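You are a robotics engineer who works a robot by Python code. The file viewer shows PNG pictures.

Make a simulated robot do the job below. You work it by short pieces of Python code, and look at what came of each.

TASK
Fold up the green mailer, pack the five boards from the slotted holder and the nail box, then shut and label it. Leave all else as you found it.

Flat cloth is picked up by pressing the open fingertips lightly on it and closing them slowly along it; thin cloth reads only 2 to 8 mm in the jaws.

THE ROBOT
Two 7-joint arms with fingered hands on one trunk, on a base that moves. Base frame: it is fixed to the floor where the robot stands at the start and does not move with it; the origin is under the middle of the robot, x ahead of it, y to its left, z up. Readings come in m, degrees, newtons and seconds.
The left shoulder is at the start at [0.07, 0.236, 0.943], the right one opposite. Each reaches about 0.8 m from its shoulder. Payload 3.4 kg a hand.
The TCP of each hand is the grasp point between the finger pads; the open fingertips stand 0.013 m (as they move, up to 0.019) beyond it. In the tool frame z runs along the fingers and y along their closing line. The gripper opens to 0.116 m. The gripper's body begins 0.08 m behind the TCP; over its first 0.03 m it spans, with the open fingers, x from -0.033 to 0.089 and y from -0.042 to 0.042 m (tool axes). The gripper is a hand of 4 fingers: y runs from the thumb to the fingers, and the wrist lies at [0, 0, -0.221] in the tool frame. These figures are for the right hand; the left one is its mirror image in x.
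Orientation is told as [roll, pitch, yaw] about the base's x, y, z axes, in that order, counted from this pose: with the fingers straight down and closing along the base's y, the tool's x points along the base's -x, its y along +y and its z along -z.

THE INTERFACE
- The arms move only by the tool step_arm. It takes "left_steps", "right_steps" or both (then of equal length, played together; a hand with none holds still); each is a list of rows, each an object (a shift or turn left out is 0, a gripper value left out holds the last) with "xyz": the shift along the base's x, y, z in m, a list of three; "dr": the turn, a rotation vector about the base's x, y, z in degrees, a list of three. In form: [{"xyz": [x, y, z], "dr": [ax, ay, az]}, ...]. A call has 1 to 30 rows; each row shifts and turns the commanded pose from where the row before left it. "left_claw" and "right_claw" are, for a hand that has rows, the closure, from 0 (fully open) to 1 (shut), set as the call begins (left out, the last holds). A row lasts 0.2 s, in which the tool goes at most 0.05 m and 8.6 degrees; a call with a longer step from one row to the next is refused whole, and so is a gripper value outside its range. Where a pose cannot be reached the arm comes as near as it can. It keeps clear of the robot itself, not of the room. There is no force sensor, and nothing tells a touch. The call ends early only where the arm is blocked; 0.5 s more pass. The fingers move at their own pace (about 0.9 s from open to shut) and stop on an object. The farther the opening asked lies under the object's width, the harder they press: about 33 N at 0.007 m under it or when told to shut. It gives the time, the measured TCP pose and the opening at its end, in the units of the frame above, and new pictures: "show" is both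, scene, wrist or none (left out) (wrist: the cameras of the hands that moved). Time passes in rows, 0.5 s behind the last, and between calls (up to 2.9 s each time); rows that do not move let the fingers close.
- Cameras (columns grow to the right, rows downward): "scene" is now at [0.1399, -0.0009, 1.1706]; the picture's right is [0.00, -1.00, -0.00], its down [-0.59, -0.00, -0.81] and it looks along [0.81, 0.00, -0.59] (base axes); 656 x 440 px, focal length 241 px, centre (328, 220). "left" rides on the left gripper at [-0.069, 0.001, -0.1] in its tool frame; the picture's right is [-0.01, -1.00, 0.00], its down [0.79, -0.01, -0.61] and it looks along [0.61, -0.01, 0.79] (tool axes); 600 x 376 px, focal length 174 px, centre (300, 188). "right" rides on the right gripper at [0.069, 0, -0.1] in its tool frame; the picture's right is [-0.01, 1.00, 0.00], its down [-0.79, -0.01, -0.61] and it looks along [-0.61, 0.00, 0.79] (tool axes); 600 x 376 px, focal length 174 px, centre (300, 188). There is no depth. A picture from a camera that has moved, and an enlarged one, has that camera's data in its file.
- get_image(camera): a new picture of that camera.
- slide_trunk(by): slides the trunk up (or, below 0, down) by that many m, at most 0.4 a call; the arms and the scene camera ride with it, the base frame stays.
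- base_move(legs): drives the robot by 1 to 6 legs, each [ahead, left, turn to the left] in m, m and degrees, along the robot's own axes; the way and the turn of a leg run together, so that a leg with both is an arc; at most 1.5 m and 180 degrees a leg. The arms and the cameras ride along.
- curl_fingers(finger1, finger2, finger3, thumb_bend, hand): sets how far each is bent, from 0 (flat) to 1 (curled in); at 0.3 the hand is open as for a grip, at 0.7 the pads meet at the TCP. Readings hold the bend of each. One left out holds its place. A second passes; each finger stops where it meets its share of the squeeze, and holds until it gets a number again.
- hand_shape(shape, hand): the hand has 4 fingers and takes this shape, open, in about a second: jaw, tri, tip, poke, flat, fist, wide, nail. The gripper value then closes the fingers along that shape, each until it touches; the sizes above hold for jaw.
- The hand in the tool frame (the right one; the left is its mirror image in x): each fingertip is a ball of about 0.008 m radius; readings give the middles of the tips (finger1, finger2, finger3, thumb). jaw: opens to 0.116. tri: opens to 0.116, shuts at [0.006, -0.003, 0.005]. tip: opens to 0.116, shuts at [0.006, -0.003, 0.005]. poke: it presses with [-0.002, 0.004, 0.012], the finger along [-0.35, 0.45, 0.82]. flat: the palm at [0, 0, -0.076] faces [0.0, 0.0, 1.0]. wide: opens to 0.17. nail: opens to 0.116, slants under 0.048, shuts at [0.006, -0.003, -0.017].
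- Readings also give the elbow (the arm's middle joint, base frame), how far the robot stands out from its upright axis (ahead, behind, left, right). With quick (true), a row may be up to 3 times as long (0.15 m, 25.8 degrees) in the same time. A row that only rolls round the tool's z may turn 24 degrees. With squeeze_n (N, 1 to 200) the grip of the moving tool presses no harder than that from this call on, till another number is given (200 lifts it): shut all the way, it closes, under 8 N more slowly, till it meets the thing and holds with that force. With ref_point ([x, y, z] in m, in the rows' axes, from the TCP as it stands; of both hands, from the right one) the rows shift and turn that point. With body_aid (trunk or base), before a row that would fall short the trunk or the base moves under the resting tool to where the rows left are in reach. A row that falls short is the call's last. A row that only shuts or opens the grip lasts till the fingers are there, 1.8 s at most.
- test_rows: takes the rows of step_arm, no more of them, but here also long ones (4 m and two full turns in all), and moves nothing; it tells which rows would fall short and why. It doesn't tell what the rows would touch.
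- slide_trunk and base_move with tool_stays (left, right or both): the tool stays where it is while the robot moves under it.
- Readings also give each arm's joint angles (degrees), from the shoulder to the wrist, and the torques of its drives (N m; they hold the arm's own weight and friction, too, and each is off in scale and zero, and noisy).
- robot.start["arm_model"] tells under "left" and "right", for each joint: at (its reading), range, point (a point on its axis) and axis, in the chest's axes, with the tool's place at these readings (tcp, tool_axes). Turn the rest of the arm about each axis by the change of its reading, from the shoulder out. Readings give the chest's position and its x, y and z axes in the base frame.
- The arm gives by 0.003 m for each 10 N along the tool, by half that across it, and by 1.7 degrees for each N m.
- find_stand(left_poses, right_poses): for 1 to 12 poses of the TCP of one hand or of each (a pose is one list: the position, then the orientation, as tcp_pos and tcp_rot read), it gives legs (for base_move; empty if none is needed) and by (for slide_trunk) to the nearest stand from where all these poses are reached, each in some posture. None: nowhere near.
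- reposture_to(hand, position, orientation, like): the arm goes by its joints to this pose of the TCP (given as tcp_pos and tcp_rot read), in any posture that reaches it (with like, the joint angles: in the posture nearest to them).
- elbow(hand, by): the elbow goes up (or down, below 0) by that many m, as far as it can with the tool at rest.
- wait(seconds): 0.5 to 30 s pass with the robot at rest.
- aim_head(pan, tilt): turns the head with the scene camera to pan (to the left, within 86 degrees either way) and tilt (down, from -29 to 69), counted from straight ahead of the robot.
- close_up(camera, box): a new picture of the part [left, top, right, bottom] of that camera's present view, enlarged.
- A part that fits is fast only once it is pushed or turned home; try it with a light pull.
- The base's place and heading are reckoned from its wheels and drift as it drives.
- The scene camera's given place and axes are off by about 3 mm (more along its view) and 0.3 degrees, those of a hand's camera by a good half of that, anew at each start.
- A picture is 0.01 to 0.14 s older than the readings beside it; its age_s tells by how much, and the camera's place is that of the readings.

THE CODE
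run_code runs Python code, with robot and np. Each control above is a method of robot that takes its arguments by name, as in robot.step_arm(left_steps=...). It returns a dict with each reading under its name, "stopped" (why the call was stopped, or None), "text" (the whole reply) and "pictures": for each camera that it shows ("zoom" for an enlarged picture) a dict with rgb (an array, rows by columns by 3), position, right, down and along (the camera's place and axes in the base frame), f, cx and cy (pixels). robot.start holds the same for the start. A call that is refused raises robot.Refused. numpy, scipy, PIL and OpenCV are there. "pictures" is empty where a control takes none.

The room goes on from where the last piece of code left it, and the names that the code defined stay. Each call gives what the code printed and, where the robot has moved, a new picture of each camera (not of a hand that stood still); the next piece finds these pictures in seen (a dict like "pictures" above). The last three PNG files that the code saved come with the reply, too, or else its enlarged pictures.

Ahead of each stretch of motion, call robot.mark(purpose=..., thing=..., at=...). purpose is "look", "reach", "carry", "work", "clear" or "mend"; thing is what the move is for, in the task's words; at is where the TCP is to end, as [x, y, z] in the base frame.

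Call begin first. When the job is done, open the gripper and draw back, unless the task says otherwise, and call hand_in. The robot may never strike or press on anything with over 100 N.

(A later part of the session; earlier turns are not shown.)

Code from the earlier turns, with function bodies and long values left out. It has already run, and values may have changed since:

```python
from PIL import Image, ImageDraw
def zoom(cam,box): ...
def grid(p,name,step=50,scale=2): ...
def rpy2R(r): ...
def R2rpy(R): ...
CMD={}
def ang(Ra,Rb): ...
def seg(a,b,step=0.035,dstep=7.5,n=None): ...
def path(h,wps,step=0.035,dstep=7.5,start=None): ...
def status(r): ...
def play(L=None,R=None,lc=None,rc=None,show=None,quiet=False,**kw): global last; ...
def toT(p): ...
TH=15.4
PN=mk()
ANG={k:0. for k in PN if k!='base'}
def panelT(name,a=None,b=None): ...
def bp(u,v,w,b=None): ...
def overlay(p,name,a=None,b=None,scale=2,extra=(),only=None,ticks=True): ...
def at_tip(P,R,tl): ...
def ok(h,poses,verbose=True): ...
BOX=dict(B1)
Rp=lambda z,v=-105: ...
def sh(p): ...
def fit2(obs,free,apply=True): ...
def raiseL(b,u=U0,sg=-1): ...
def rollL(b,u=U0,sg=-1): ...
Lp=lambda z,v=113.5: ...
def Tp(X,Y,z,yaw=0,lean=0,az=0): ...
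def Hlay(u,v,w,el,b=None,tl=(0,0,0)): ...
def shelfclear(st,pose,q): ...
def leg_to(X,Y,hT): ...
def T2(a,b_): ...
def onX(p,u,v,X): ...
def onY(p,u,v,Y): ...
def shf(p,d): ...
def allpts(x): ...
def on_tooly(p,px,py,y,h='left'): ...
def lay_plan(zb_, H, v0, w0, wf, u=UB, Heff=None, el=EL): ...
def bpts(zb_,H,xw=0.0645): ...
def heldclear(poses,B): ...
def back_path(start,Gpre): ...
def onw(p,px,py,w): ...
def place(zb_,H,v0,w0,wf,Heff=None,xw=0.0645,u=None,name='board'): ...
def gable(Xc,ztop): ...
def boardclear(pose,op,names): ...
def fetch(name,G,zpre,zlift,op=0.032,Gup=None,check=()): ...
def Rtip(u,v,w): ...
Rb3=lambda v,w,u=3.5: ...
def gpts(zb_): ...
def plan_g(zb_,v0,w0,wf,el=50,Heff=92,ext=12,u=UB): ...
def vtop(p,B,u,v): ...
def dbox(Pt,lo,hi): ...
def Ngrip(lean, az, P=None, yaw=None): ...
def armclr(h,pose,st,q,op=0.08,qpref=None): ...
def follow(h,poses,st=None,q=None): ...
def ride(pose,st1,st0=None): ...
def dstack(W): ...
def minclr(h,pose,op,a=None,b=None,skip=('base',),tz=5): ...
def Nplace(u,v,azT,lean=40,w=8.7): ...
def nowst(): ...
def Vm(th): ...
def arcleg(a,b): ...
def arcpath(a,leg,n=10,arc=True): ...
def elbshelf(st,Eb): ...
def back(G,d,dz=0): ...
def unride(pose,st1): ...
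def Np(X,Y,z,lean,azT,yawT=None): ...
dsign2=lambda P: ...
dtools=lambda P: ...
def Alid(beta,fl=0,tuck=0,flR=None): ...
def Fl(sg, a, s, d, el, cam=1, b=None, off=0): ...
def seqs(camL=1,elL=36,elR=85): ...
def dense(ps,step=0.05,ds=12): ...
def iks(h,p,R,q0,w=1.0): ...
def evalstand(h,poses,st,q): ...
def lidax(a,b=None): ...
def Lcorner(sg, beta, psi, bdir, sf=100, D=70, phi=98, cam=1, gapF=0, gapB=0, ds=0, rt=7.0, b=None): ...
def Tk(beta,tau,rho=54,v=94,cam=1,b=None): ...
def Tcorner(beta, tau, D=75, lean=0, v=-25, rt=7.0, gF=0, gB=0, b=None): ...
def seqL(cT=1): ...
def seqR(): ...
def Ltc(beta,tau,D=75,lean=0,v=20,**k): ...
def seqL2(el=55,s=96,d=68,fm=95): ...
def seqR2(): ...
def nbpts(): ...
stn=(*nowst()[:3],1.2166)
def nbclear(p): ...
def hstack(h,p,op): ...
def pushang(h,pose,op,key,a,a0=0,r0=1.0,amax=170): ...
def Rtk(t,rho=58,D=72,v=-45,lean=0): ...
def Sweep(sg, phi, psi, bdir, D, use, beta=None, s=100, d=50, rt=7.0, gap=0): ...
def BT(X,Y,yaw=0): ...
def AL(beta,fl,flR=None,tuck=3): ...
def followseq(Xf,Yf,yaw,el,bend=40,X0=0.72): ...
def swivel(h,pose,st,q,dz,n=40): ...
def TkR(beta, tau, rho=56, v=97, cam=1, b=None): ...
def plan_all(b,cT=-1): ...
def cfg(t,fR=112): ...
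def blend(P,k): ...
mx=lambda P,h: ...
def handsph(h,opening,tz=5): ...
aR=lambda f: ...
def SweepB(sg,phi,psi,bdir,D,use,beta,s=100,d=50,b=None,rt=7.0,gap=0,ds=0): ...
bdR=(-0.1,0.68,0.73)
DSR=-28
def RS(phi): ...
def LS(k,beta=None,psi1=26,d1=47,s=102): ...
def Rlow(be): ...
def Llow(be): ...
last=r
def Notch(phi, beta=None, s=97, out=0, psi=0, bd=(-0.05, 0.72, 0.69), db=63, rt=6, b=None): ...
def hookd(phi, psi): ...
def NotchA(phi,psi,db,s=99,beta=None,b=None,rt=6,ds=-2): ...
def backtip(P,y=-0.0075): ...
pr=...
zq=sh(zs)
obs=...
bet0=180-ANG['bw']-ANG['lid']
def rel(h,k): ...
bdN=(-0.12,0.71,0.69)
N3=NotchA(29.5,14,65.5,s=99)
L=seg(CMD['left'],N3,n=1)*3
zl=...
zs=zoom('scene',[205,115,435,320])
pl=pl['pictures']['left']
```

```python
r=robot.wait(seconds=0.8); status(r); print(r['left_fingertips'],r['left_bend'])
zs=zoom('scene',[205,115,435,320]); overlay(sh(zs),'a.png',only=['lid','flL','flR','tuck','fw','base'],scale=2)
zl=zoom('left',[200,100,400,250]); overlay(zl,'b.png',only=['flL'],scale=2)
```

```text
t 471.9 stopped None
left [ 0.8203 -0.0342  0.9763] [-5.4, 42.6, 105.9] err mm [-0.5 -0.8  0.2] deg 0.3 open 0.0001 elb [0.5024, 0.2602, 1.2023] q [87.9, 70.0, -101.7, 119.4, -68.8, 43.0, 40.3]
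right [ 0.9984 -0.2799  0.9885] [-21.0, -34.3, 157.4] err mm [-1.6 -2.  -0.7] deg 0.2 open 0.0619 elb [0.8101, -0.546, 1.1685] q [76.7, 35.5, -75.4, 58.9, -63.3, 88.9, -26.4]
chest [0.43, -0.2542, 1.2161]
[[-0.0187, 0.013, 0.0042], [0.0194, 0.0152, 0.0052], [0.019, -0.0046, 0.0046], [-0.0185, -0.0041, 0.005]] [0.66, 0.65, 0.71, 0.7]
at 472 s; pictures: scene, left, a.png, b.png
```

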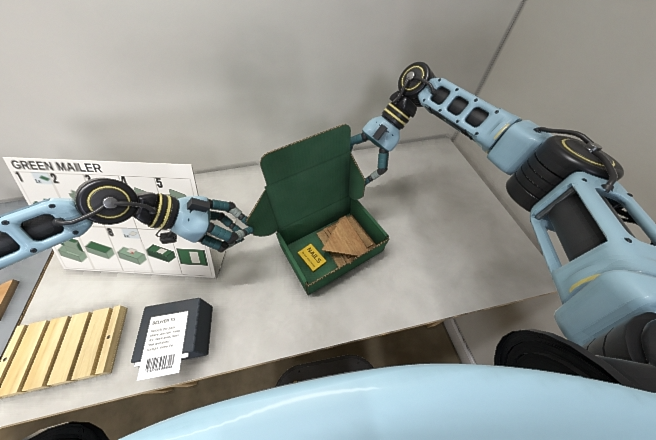

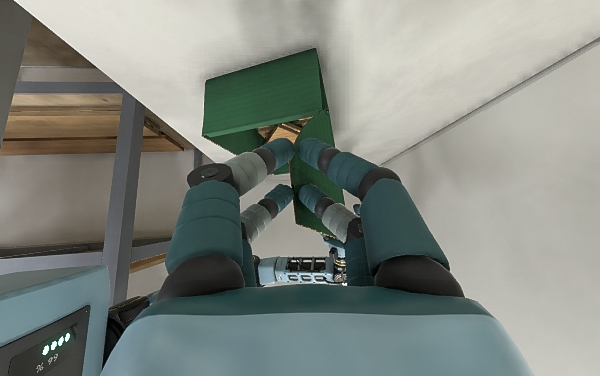

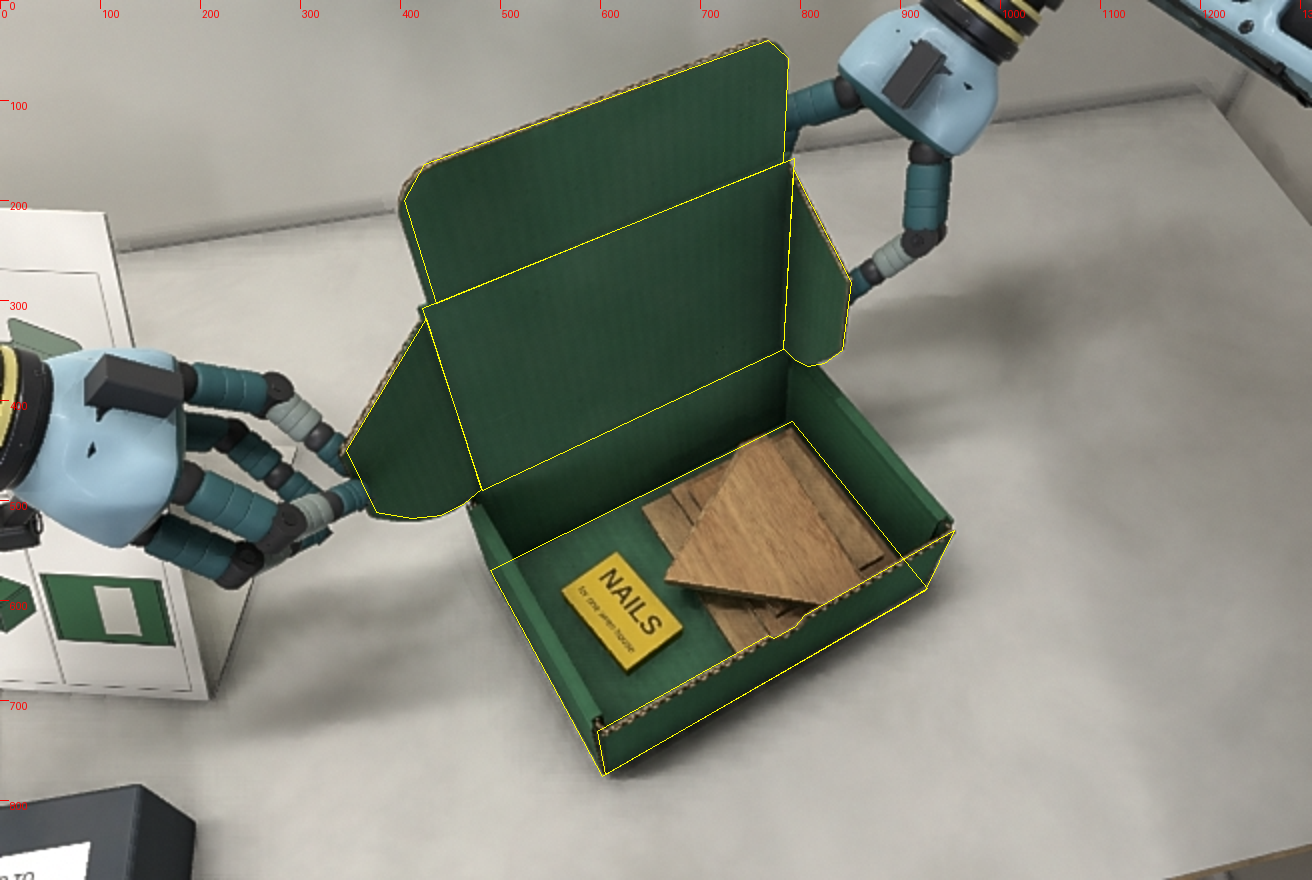

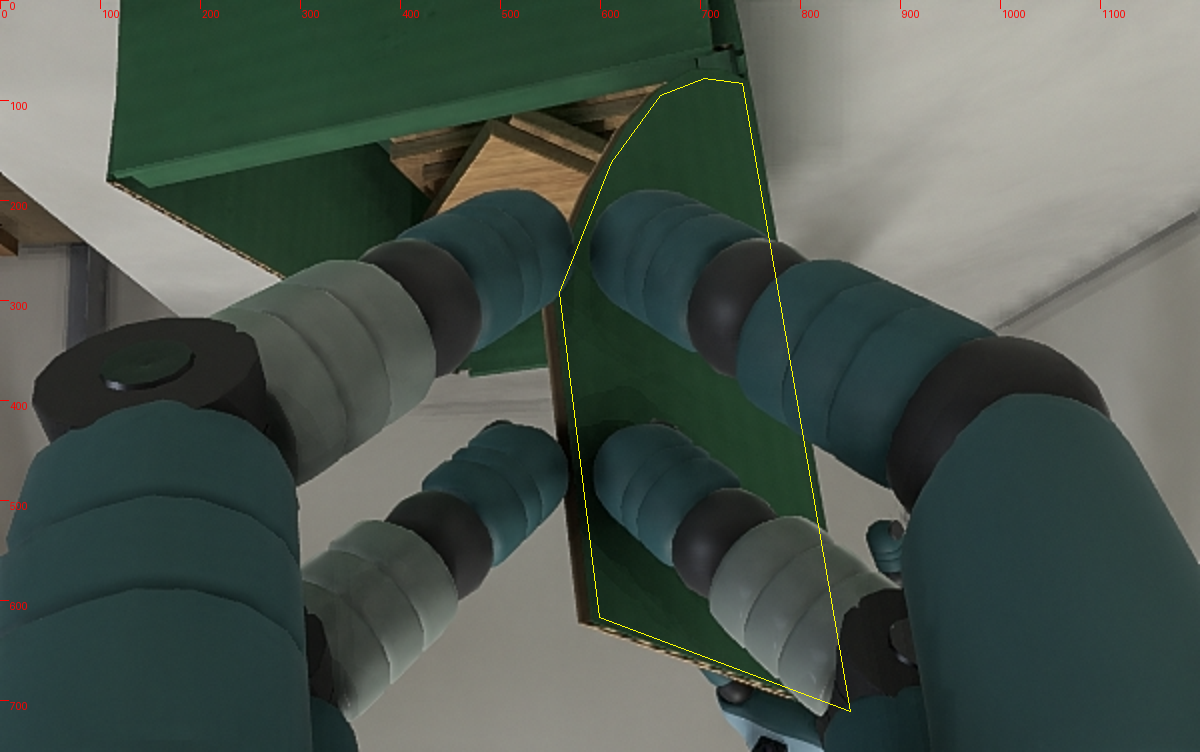

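```python
print(BOX,ANG,bet0,DSR,bdR,bdN)
W=[NotchA(29.5,14,65.5),NotchA(40,15,64.7),NotchA(55,2,64.7),NotchA(70,-6,63.8),NotchA(85,-10,62),NotchA(102,-10,58)]
for w in W: print(np.round(w[0],4),np.round(R2rpy(w[1]),1) if 'R2rpy' in globals() else '')
print(CMD['left'][0])
L=path('left',W[1:],step=0.008,dstep=4)
print(len(L),ok('left',L),mx(L,'left'))
```

```text
{'x': np.float64(0.8715566354366597), 'y': np.float64(-0.22770272531889554), 'z': 0.8038, 'yaw': np.float64(33.642656938951596), 'pitch': 0, 'roll': 0} {'fw': np.float64(87.97037787380589), 'bw': np.float64(85.88650669435097), 'lid': np.float64(0.43916568663732286), 'tuck': np.float64(0.16479090393907647), 'feL': 90, 'beL': 90, 'owL': 90, 'roL': 90, 'iwL': 90, 'flL': np.float64(29.90786793138284), 'feR': 90, 'beR': 90, 'owR': 90, 'roR': 90, 'iwR': 90, 'flR': np.float64(97.16260000214044)} 93.6743276190117 -28 (-0.1, 0.68, 0.73) (-0.12, 0.71, 0.69)
[ 0.8208 -0.0334  0.9761] [ -5.6  42.8 105.9]
[ 0.8159 -0.0439  0.9769] [ -5.6  42.6 105. ]
[ 0.8084 -0.0636  0.977 ] [ -5.7  45.1 117.6]
[ 0.8075 -0.0827  0.9773] [ -5.8  46.  125.4]
[ 0.8123 -0.0993  0.9775] [ -5.8  46.2 129.4]
[ 0.8241 -0.1127  0.9774] [ -5.8  46.2 129.4]
[ 0.8208 -0.0334  0.9761]
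15 True 3.2471118448325806
at 472 s; pictures: scene
```

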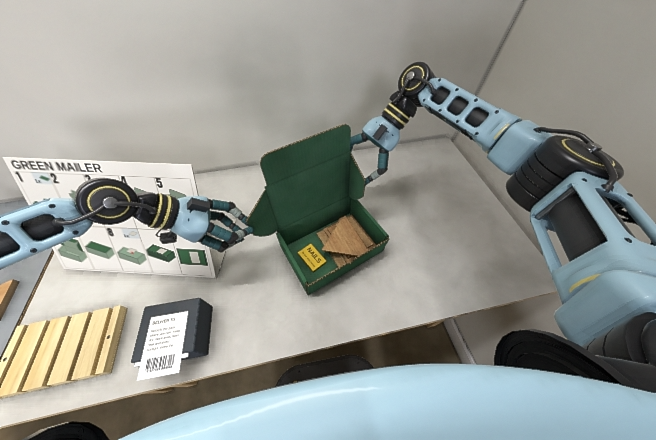

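```python
q=np.array(last['left_joint angles'])
cl=[]
for w in W:
    q,e,c,d,E,Wr=armclr('left',w,stn,q,0.0); cl.append(c[0]); print(np.round(q),round(e,4),c,round(d,3))
L=path('left',W[1:3],step=0.007,dstep=3.5)
if min(cl)>0.01 and ok('left',L):
    robot.mark(purpose='work',thing='left flap of the mailer lid',at=list(map(float,W[2][0])))
    play(L=L)
    zs=zoom('scene',[205,115,435,320]); a=dict(ANG); a['flL']=55; overlay(sh(zs),'a.png',a=a,only=['lid','flL','flR','tuck','fw','base'],scale=2)
    zl=zoom('left',[200,100,400,250]); overlay(zl,'b.png',a=a,only=['flL'],scale=2)
    print(last['left_fingertips'])
```

```text
[  87.   69. -102.  119.  -69.   42.   41.] 0.0 [0.049 0.474] 0.343
[  88.   68. -102.  120.  -71.   42.   42.] 0.0 [0.06  0.475] 0.337
[  90.   71. -108.  131.  -94.   32.   73.] 0.0 [0.082 0.482] 0.294
[  88.   68. -108.  136. -118.   32.  102.] 0.0 [0.101 0.477] 0.271
[  86.   64. -106.  137. -129.   36.  118.] 0.0 [0.114 0.468] 0.266
[  85.   60. -104.  135. -131.   37.  120.] 0.0 [0.122 0.463] 0.277
t 473.8 stopped None
left [ 0.8083 -0.0645  0.9782] [-5.8, 44.8, 117.5] err mm [-0.1 -0.9  1.2] deg 0.4 open 0.0001 elb [0.4931, 0.26, 1.2073] q [88.7, 72.1, -105.5, 131.3, -93.1, 33.1, 72.2]
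right [ 0.9985 -0.2796  0.9885] [-21.0, -34.3, 157.4] err mm [-1.5 -1.7 -0.7] deg 0.2 open 0.0619 elb [0.8101, -0.546, 1.1685] q [76.7, 35.5, -75.4, 58.8, -63.3, 88.9, -26.4]
chest [0.4299, -0.2541, 1.2161]
[[-0.0187, 0.0088, 0.0046], [0.0194, 0.0116, 0.003], [0.0193, 0.0022, 0.0015], [-0.0192, -0.0031, 0.0038]]
at 474 s; pictures: scene, left, a.png, b.png
```

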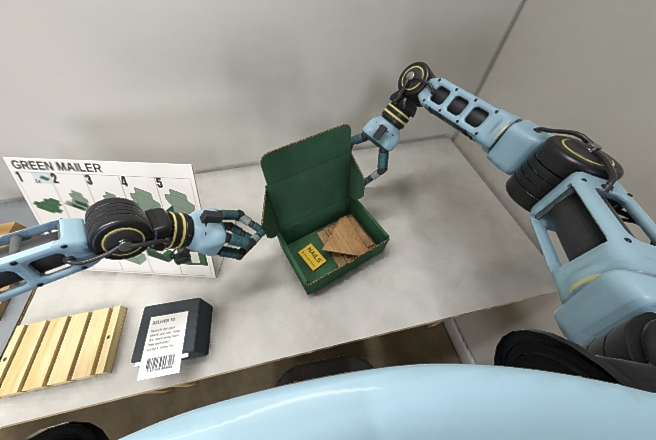

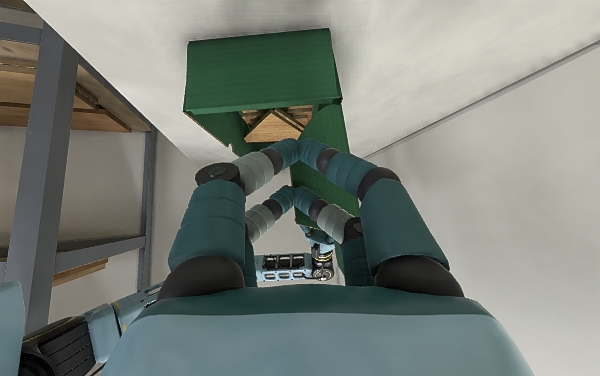

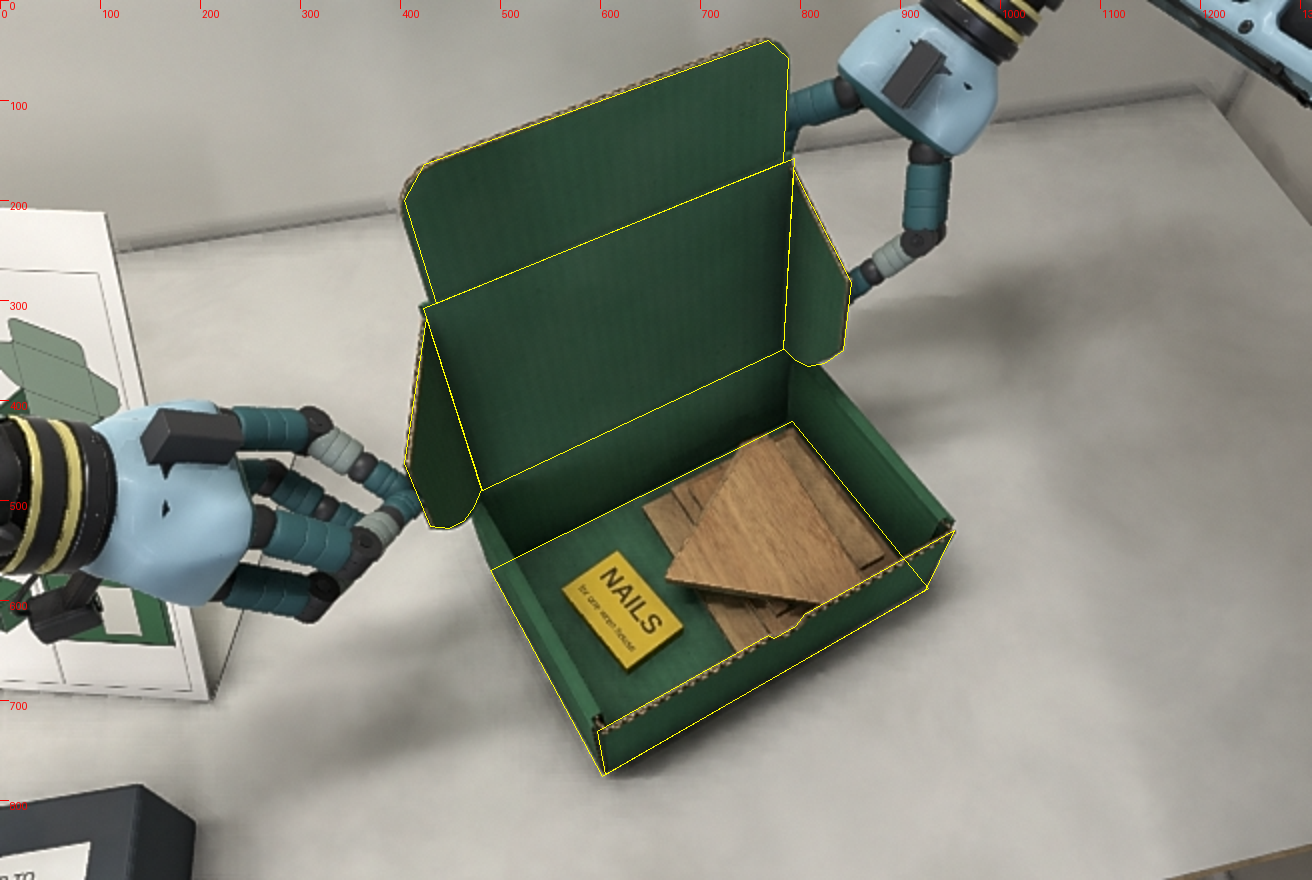

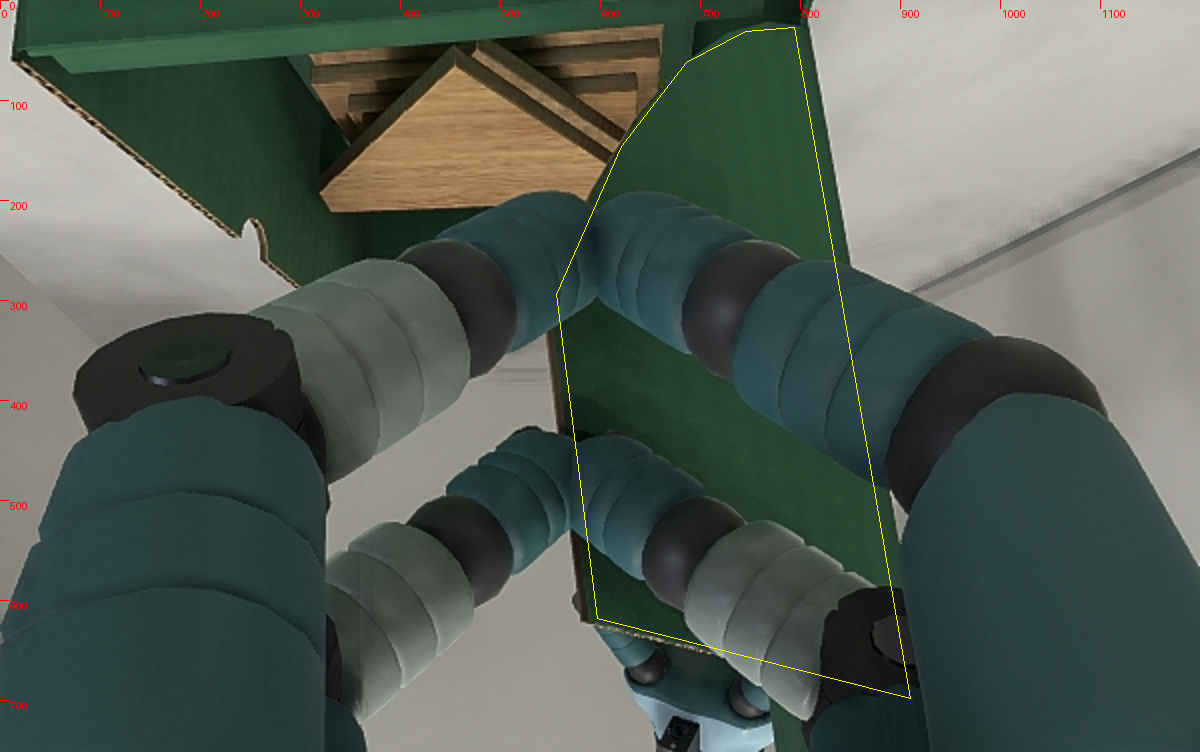

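```python
def tipsW(h,r=None):
    r=r or last; p=np.array(r[h+'_tcp_pos']); R=rpy2R(r[h+'_tcp_rot']); return np.array([p+R@np.array(t) for t in r[h+'_fingertips']])
def inflap(X,sg,phi,beta=None,b=None):
    R,h0=lidax(Alid(bet0 if beta is None else beta),b); c=R.T@(X-h0)*1000; s,v,n=c[0],sg*c[1]-110,c[2]; ph=np.radians(phi)
    return np.round([s,v*np.cos(ph)+n*np.sin(ph),v*np.sin(ph)-n*np.cos(ph)],1)
for X in tipsW('left'): print(inflap(X,1,54.5))
for X in tipsW('right'): print(inflap(X,-1,97),inflap(X,-1,0))
def NotchB(phi,psi,db,tip=(0.0193,0.0022,0.0015),**k):
    P=NotchA(phi,psi,db,**k); F=P[0]+P[1]@np.array([0.019,-0.0075,0.005]); return at_tip(F,P[1],tip)
for a_ in [(55,2,73),(70,-6,70),(85,-10,64),(102,-10,56)]:
    w=NotchB(*a_); print(a_,np.round(w[0],4),[inflap(w[0]+w[1]@np.array(t),1,a_[0]) for t in last['left_fingertips']])
```

```text
[71.9 90.2 23. ]
[99.2 81.5 -2.2]
[101.5  74.4   3.8]
[73.7 80.9 30.3]
[74.3 37.  32.3] [ 74.3  27.6 -40.6]
[94.6 57.6  8. ] [ 94.6   1.  -58.1]
[122.1  -5.9 -27.1] [122.1 -26.2   9.1]
[102.7 -27.8  -3.2] [102.7   0.2  28. ]
(55, 2, 73) [ 0.8097 -0.0602  0.9754] [array([69.2, 88.6, 28.2]), array([96.8, 80.1,  3. ]), array([99., 73.,  9.]), array([71. , 79.3, 35.4])]
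(70, -6, 70) [ 0.8105 -0.0796  0.9757] [array([68.7, 82.8, 29.4]), array([96.8, 77.8,  3.9]), array([99., 70.,  9.]), array([70.5, 72.6, 35.4])]
(85, -10, 64) [ 0.8193 -0.0952  0.9757] [array([68.5, 72.6, 31.2]), array([96.8, 72.6,  5.5]), array([99., 64.,  9.]), array([70.3, 61.5, 35.1])]
(102, -10, 56) [ 0.8342 -0.1061  0.9753] [array([68.5, 57.7, 32.8]), array([96.8, 65.2,  8.2]), array([99., 56.,  9.]), array([70.3, 45.9, 33.3])]
at 474 s; pictures: none, as the robot has not moved
```

```python
W=[NotchB(70,-4,71.5,rt=2.5),NotchB(85,-7,66,rt=4.5),NotchB(101,-7,57,rt=5.0)]
L=path('left',W,step=0.007,dstep=3.5)
q=np.array(last['left_joint angles'])
for w in W:
    q,e,c,d,E,Wr=armclr('left',w,stn,q,0.0); print(np.round(q),round(e,4),c,round(d,3))
if ok('left',L):
    robot.mark(purpose='work',thing='left flap of the mailer lid',at=list(map(float,W[-1][0])))
    play(L=L)
    zs=zoom('scene',[205,115,435,320]); a=dict(ANG); a['flL']=101; overlay(sh(zs),'a.png',a=a,only=['lid','flL','flR','tuck','fw','base'],scale=2)
    zl=zoom('left',[200,80,400,250]); overlay(zl,'b.png',a=a,only=['flL'],scale=2)
    print(last['left_fingertips'])
```

```text
[  87.   68. -106.  134. -113.   32.   97.] 0.0 [0.099 0.475] 0.279
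[  86.   64. -105.  134. -122.   34.  109.] 0.0 [0.108 0.468] 0.279
[  85.   60. -104.  131. -122.   34.  110.] 0.0 [0.111 0.463] 0.293
t 476.1 stopped None
left [ 0.8343 -0.1064  0.9773] [-5.8, 45.8, 126.2] err mm [ 0.  -0.1  1.9] deg 0.3 open 0.0001 elb [0.545, 0.2436, 1.1977] q [86.1, 61.3, -103.6, 131.7, -120.5, 34.6, 108.3]
right [ 0.9989 -0.2794  0.9905] [-21.0, -34.3, 157.3] err mm [-1.1 -1.5  1.3] deg 0.2 open 0.0623 elb [0.8101, -0.546, 1.1685] q [76.7, 35.5, -75.4, 58.7, -63.3, 88.9, -26.4]
chest [0.4302, -0.2544, 1.2163]
[[-0.0193, 0.0079, 0.0042], [0.0194, 0.0116, 0.003], [0.0187, 0.0039, 0.0002], [-0.0191, -0.0018, 0.0038]]
at 476 s; pictures: scene, left, a.png, b.png
```

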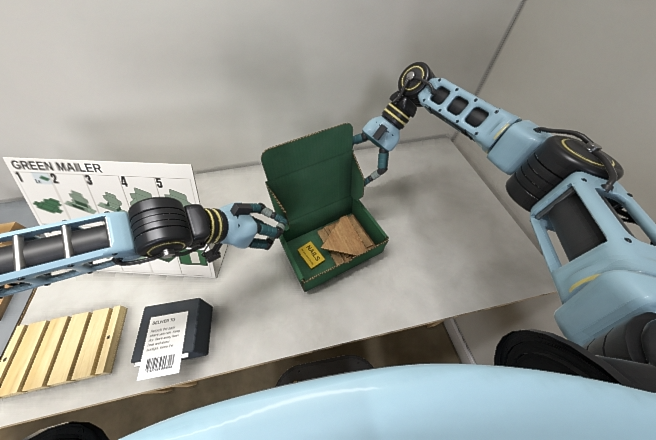

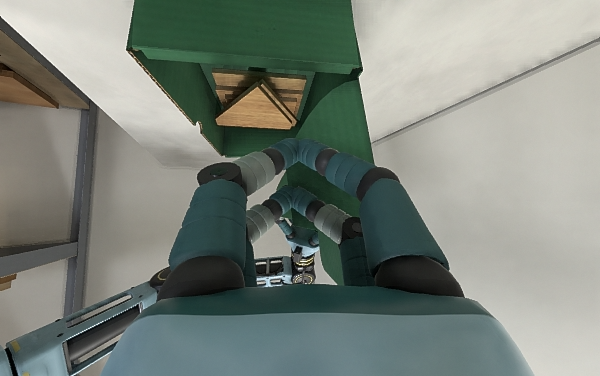

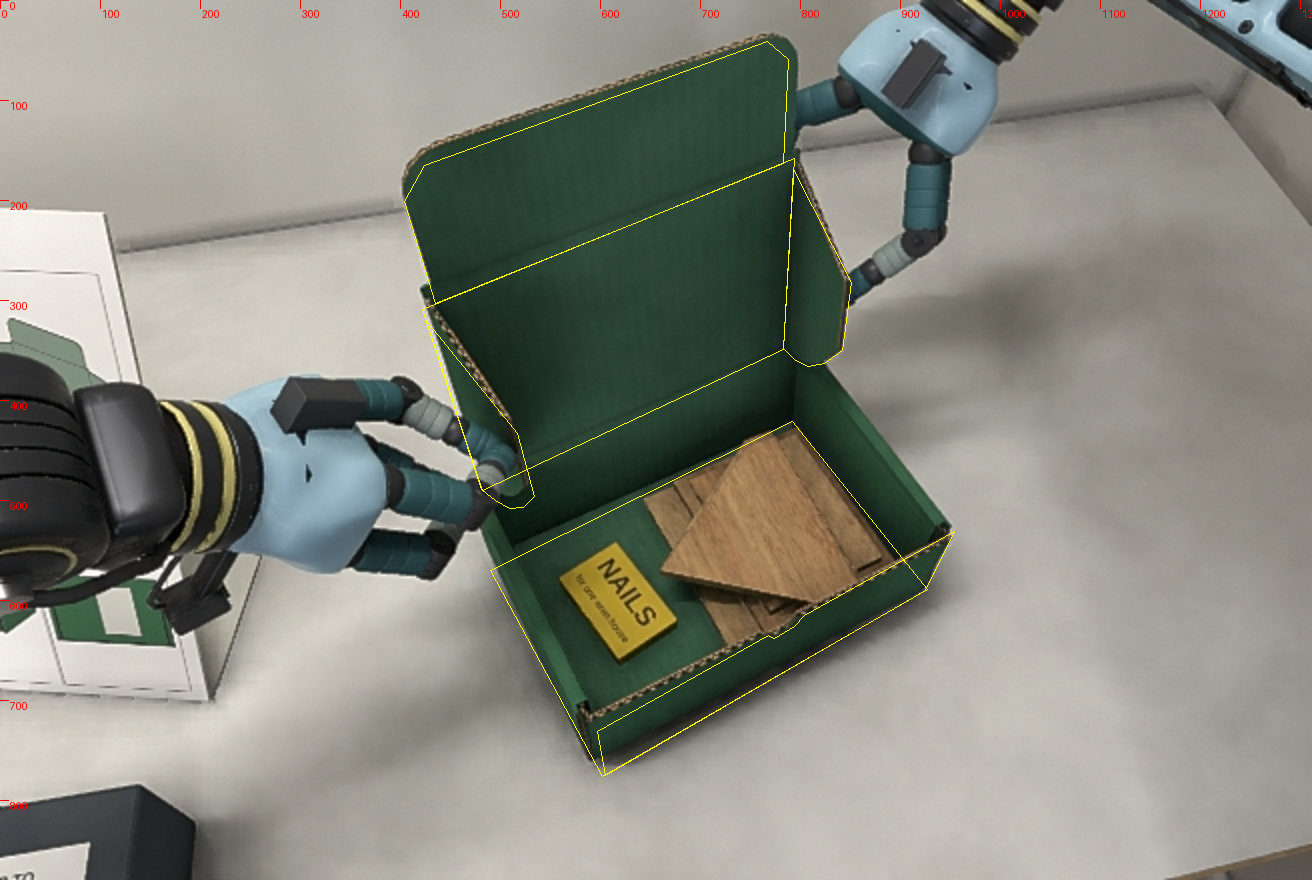

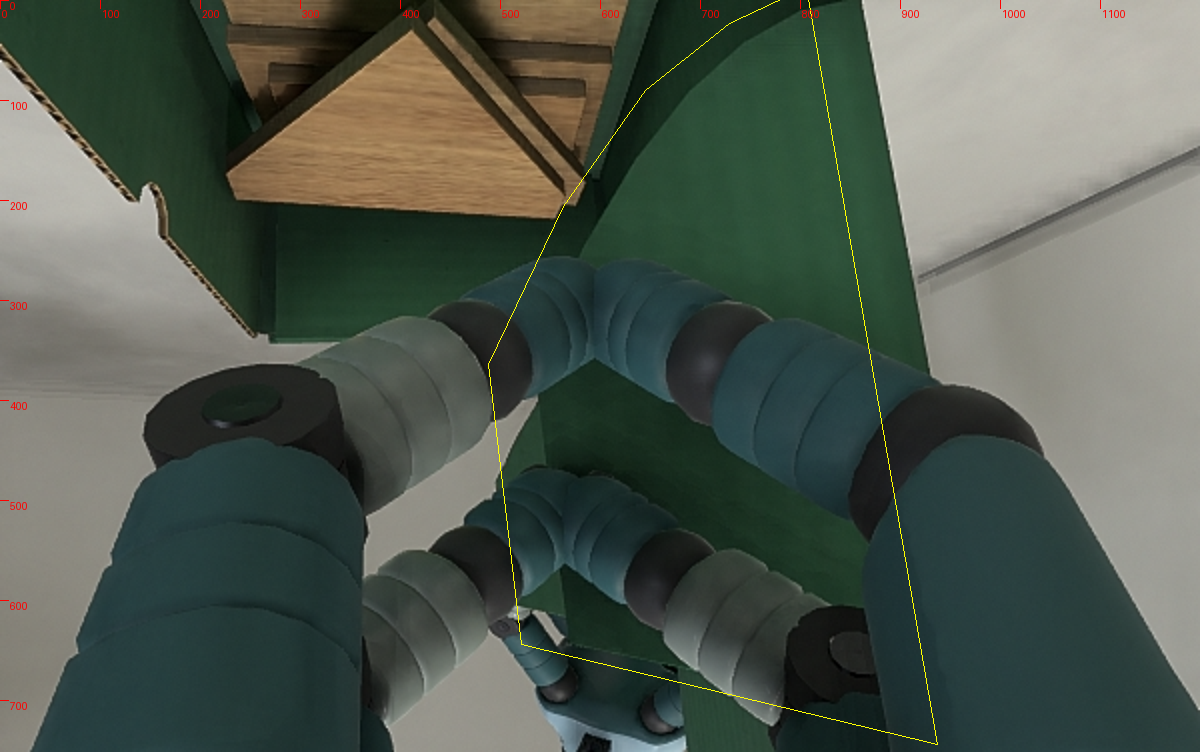

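```python
for k in ['base','fw','lid','tuck','flL','flR']: print(k,PN[k])
print(obs if 'obs' in globals() and False else [o[1:] for o in obs])
grid(zs,'a.png') if False else overlay(sh(zs),'a.png',only=[],scale=2)
```

```text
base (None, None, [(-80, np.float64(-121.5)), (80, np.float64(-121.5)), (80, np.float64(121.5)), (-80, np.float64(121.5))])
fw ('base', ((-80, 0), (-1, 0)), [(-80, np.float64(-119.5)), (-80, np.float64(119.5)), (-161.5, np.float64(119.5)), (-161.5, 12), (-151, 7), (-151, -7), (-161.5, -12), (-161.5, np.float64(-119.5))])
lid ('bw', ((162, 0), (1, 0)), [(162, -110), (315, -110), (315, 110), (162, 110)])
tuck ('lid', ((315, 0), (1, 0)), [(315, -103), (378, -103), (392, -90), (392, 90), (378, 103), (315, 103)])
flL ('lid', ((0, 110), (0, 1)), [(163, 110), (168, 126), (179, 144), (200, 163), (229, 181), (282, 181), (308, 110)])
flR ('lid', ((0, -110), (0, -1)), [(163, -110), (168, -126), (179, -144), (200, -163), (229, -181), (282, -181), (308, -110)])
[('fw', -161.5, 119.5, 604, 731), ('fw', -161.5, -119.5, 953, 531), ('fw', -80, 119.5, 605, 772, -3), ('lid', 315, 110, 419, 304), ('lid', 162, 110, 480, 493), ('lid', 162, -110, 786, 352), ('tuck', 392, 90, 418, 168), ('tuck', 392, -90, 768, 41), ('base', 78.5, 113, 522, 555), ('flL', 282, 181, 343, 453), ('flL', 229, 181, 371, 515), ('flR', 282, -181, 846, 279), ('flL', 282, 181, 572, 450), ('flL', 229, 181, 560, 317), ('fw', -161.5, 119.5, 390, 266), ('flR', 282, -181, 695, 464), ('fw', -161.5, -119.5, 934, 290), ('flR', 308, -110, 507, 466)]
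at 476 s; pictures: a.png
```

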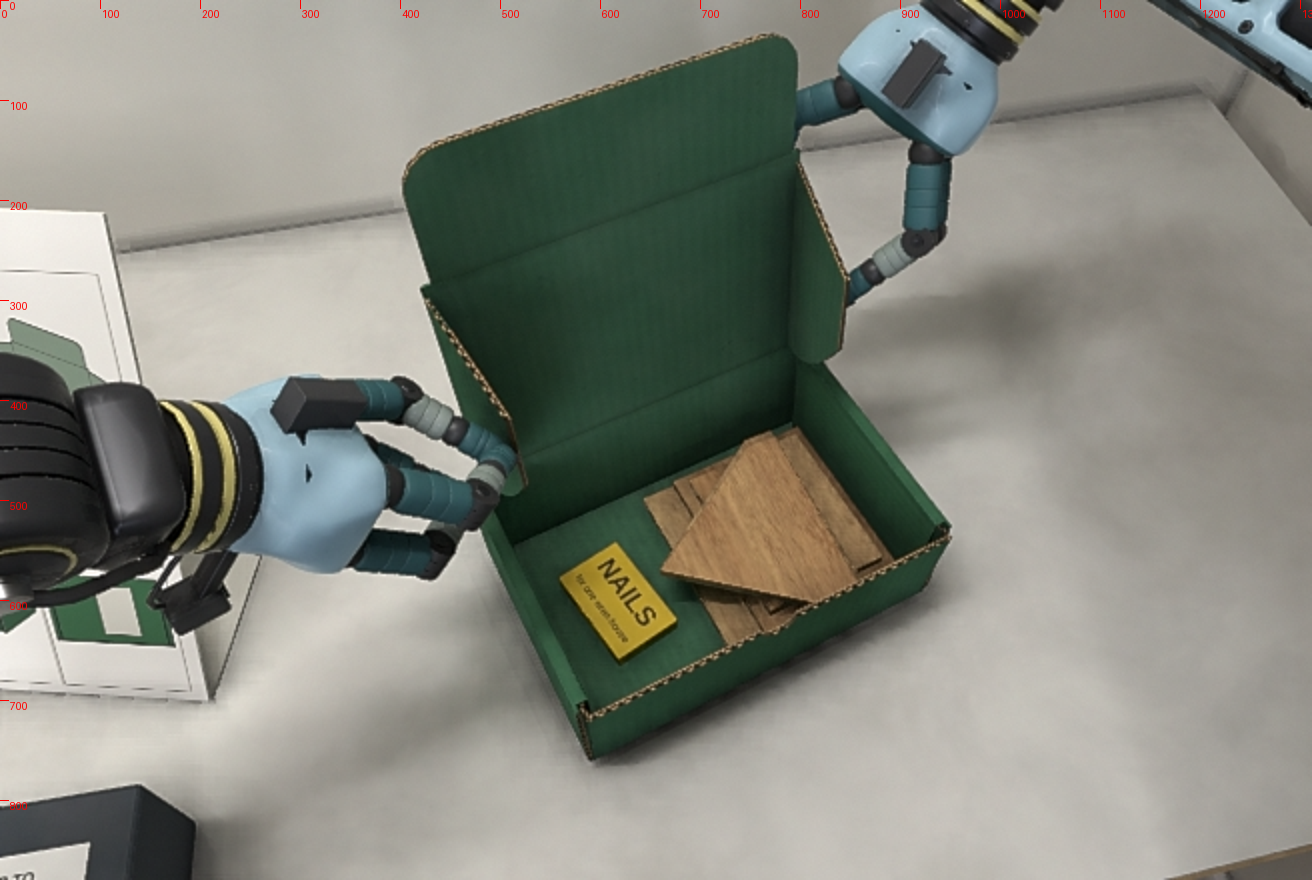

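```python
z=sh(zs); ANG['flL']=100
obs=[(z,'fw',-161.5,119.5,586,716),(z,'fw',-161.5,-119.5,950,536),(z,'fw',-80,119.5,591,759,-3),(z,'lid',315,110,424,287),(z,'lid',315,-110,798,150),(z,'lid',162,-110,790,349),
(z,'tuck',392,90,421,152),(z,'tuck',392,-90,776,35),(z,'flL',282,181,510,418),(z,'flL',229,181,526,482),(z,'flR',282,-181,848,278),(z,'flR',229,-181,841,347),(z,'base',78.5,113,514,543)]
fit2(obs,['x','y','yaw','lid','flL','flR','tuck'])
bet1=180-ANG['bw']-ANG['lid']; print(bet1,toT([BOX['x'],BOX['y'],0]),BOX['yaw']-TH)
overlay(z,'a.png',only=['lid','flL','flR','tuck','fw','base'],scale=2)
for X in tipsW('left'): print(inflap(X,1,ANG['flL'],bet1))
for X in tipsW('right'): print(inflap(X,-1,ANG['flR'],bet1),inflap(X,-1,0,bet1))
pl=robot.get_image(camera='left')['pictures']['left']; overlay(pl,'b.png',only=['flL','lid','tuck','fw'],scale=2)
pr=robot.get_image(camera='right')['pictures']['right']; overlay(pr,'c.png',only=['flR','lid','tuck','fw'],scale=2)
```

```text
{'x': 0.8771, 'y': -0.2255, 'yaw': 30.8, 'lid': -0.3, 'flL': 99.2, 'flR': 98.9, 'tuck': 2.1} res [1.9 1.6 3.8 0.5 2.3 1.8 3.9 0.5 1.8 1.  0.3 0.2 9. ]
94.38725850159587 [ 0.7857 -0.4504  0.    ] 15.43228925743391
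[68.8 70.7 35.1]
[97.  78.4  9.4]
[99.5 71.  11.9]
[70.7 61.2 35.3]
[75.9 36.3 29.9] [ 75.9  23.9 -40.5]
[95.8 59.1  7.4] [ 95.8  -1.9 -59.5]
[124.1  -1.  -32.8] [124.1 -32.3   6.1]
[105.  -25.  -10.7] [105.   -6.7  26.3]
at 476 s; pictures: a.png, b.png, c.png
```

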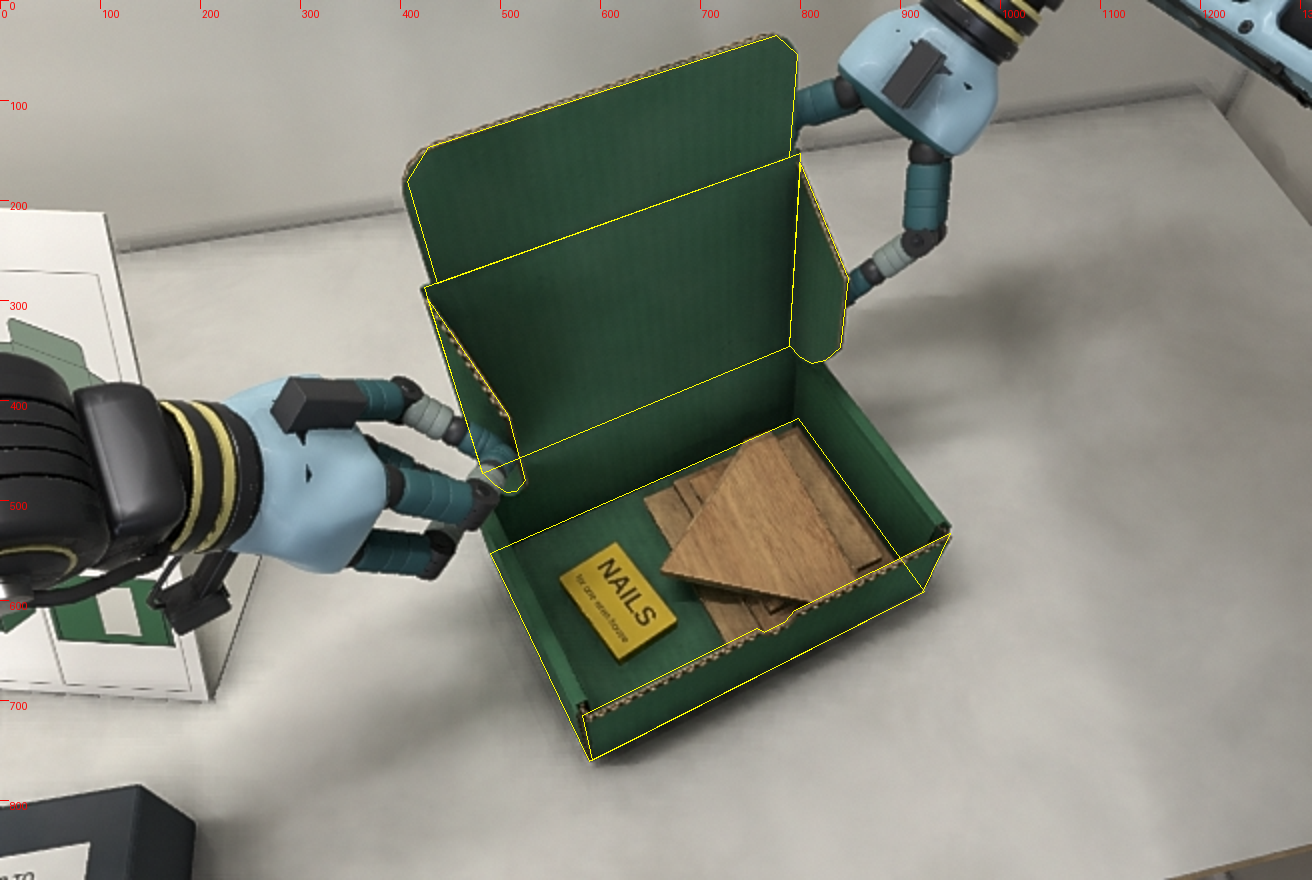

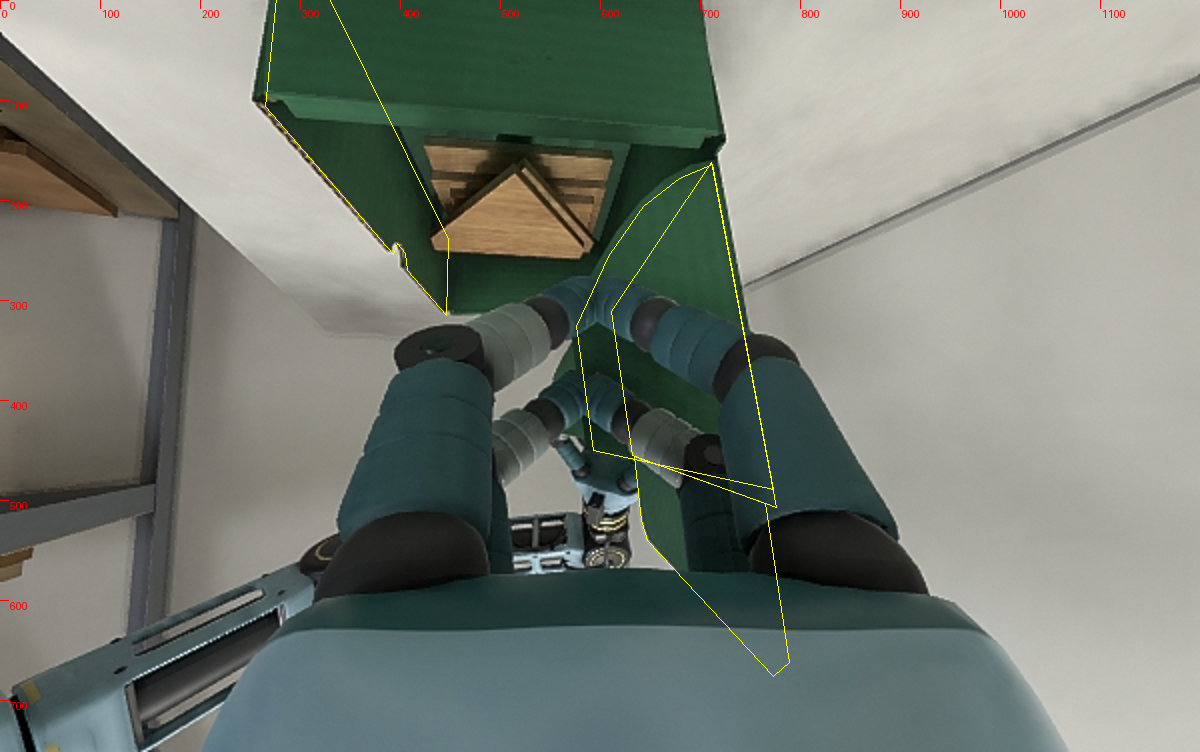

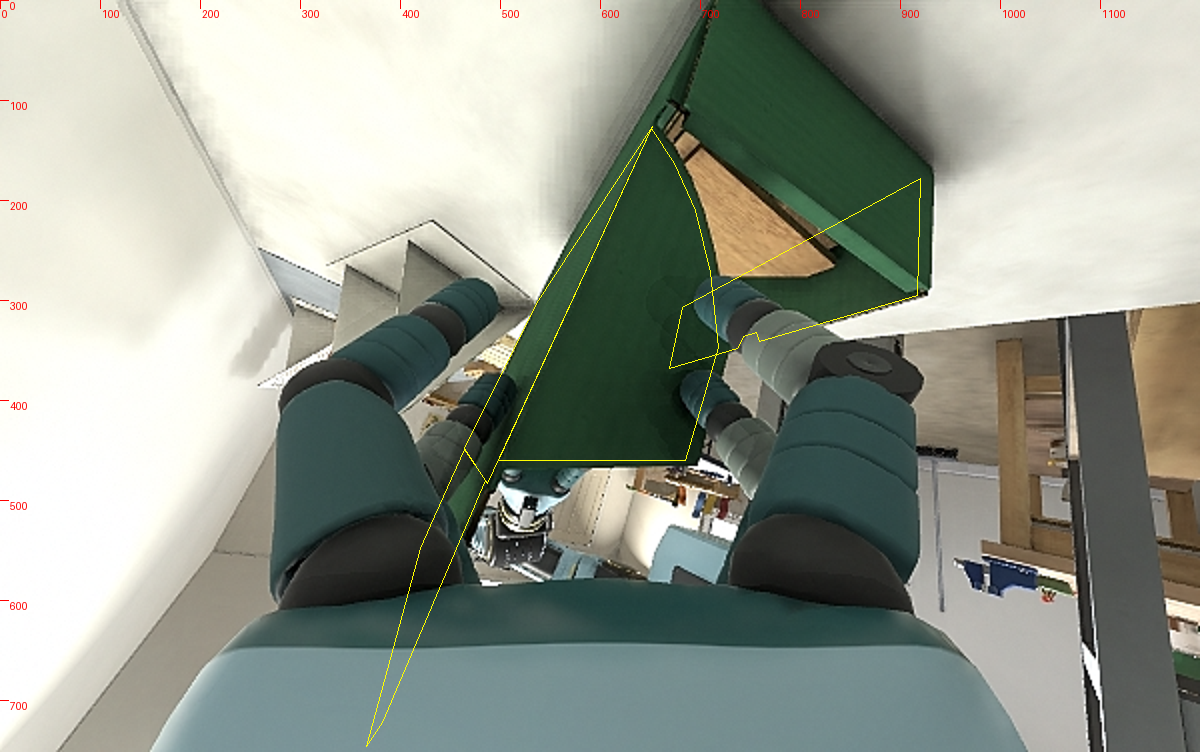

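```python
z1=zoom('scene',[262,200,312,245]); z2=zoom('left',[255,150,345,235])
T4=tipsW('left')
overlay(sh(z1),'a.png',only=['flL'],extra=list(T4),scale=2); overlay(z2,'b.png',only=['flL'],extra=list(T4),scale=2)
```

```text
at 476 s; pictures: a.png, b.png
```

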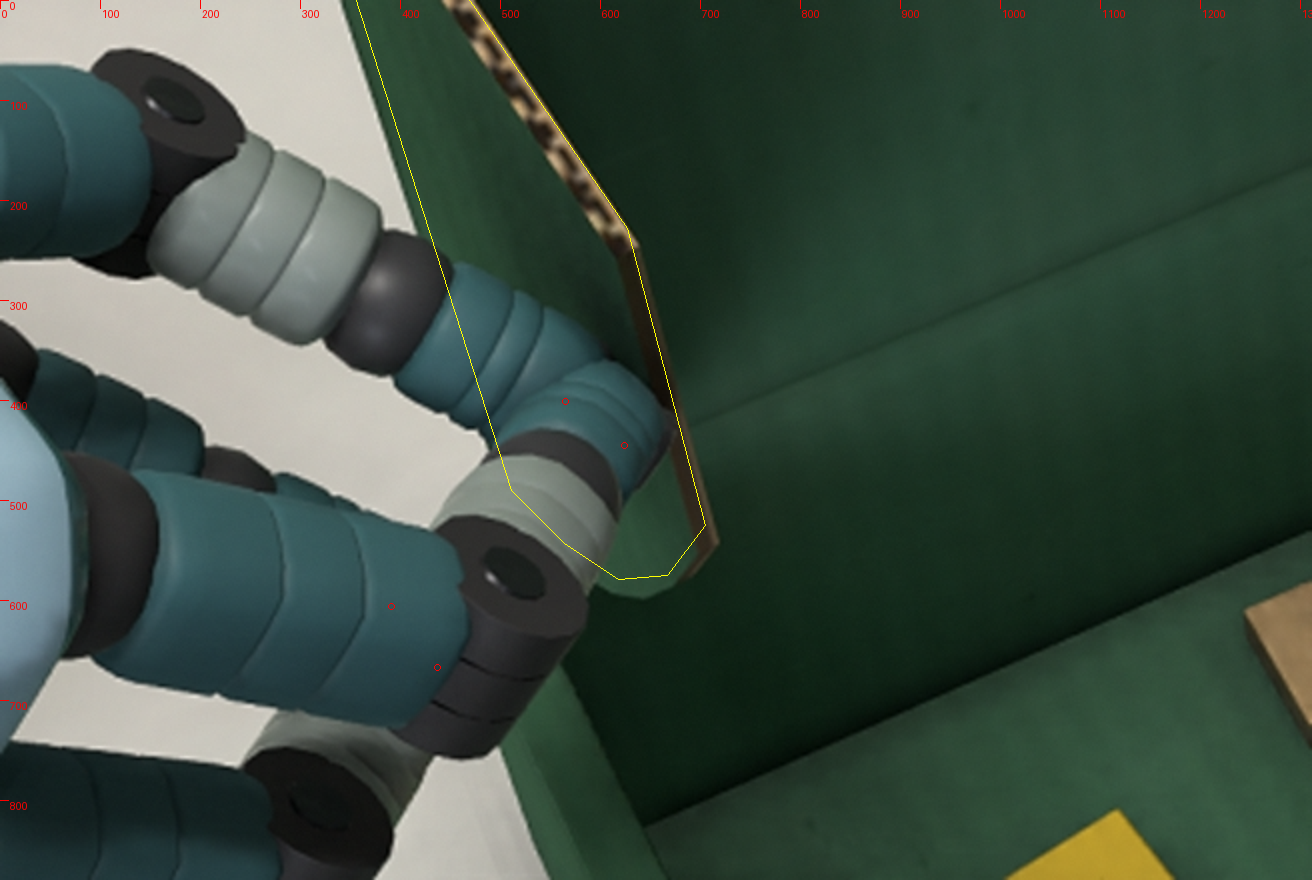

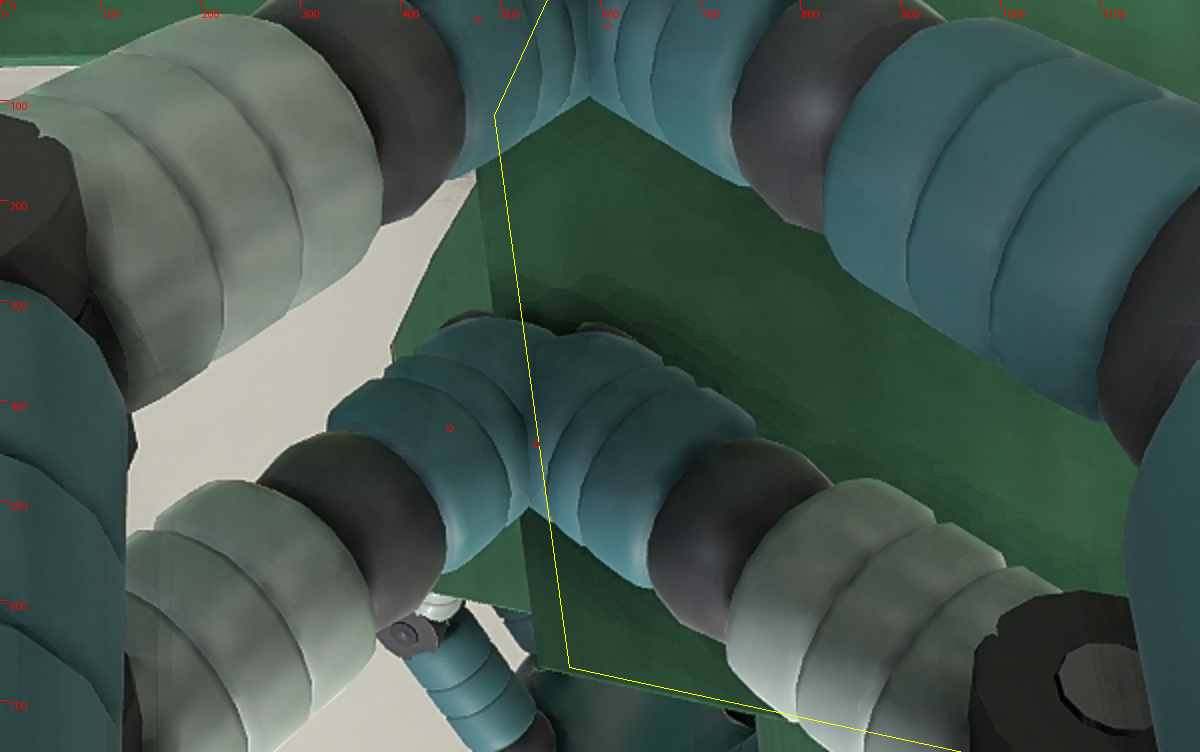

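```python
z3=zoom('scene',[295,205,385,285]); 
ex=[bp(u,v,w) for u,v,w in [(78,-113,0),(-78,-113,0),(78,-113,40),(-78,-113,40)]] if False else []
overlay(sh(z3),'a.png',only=['iwR','fw','base'],scale=2)
z4=zoom('left',[200,55,330,140]); overlay(z4,'b.png',only=[],scale=2)
```

```text
at 476 s; pictures: a.png, b.png
```

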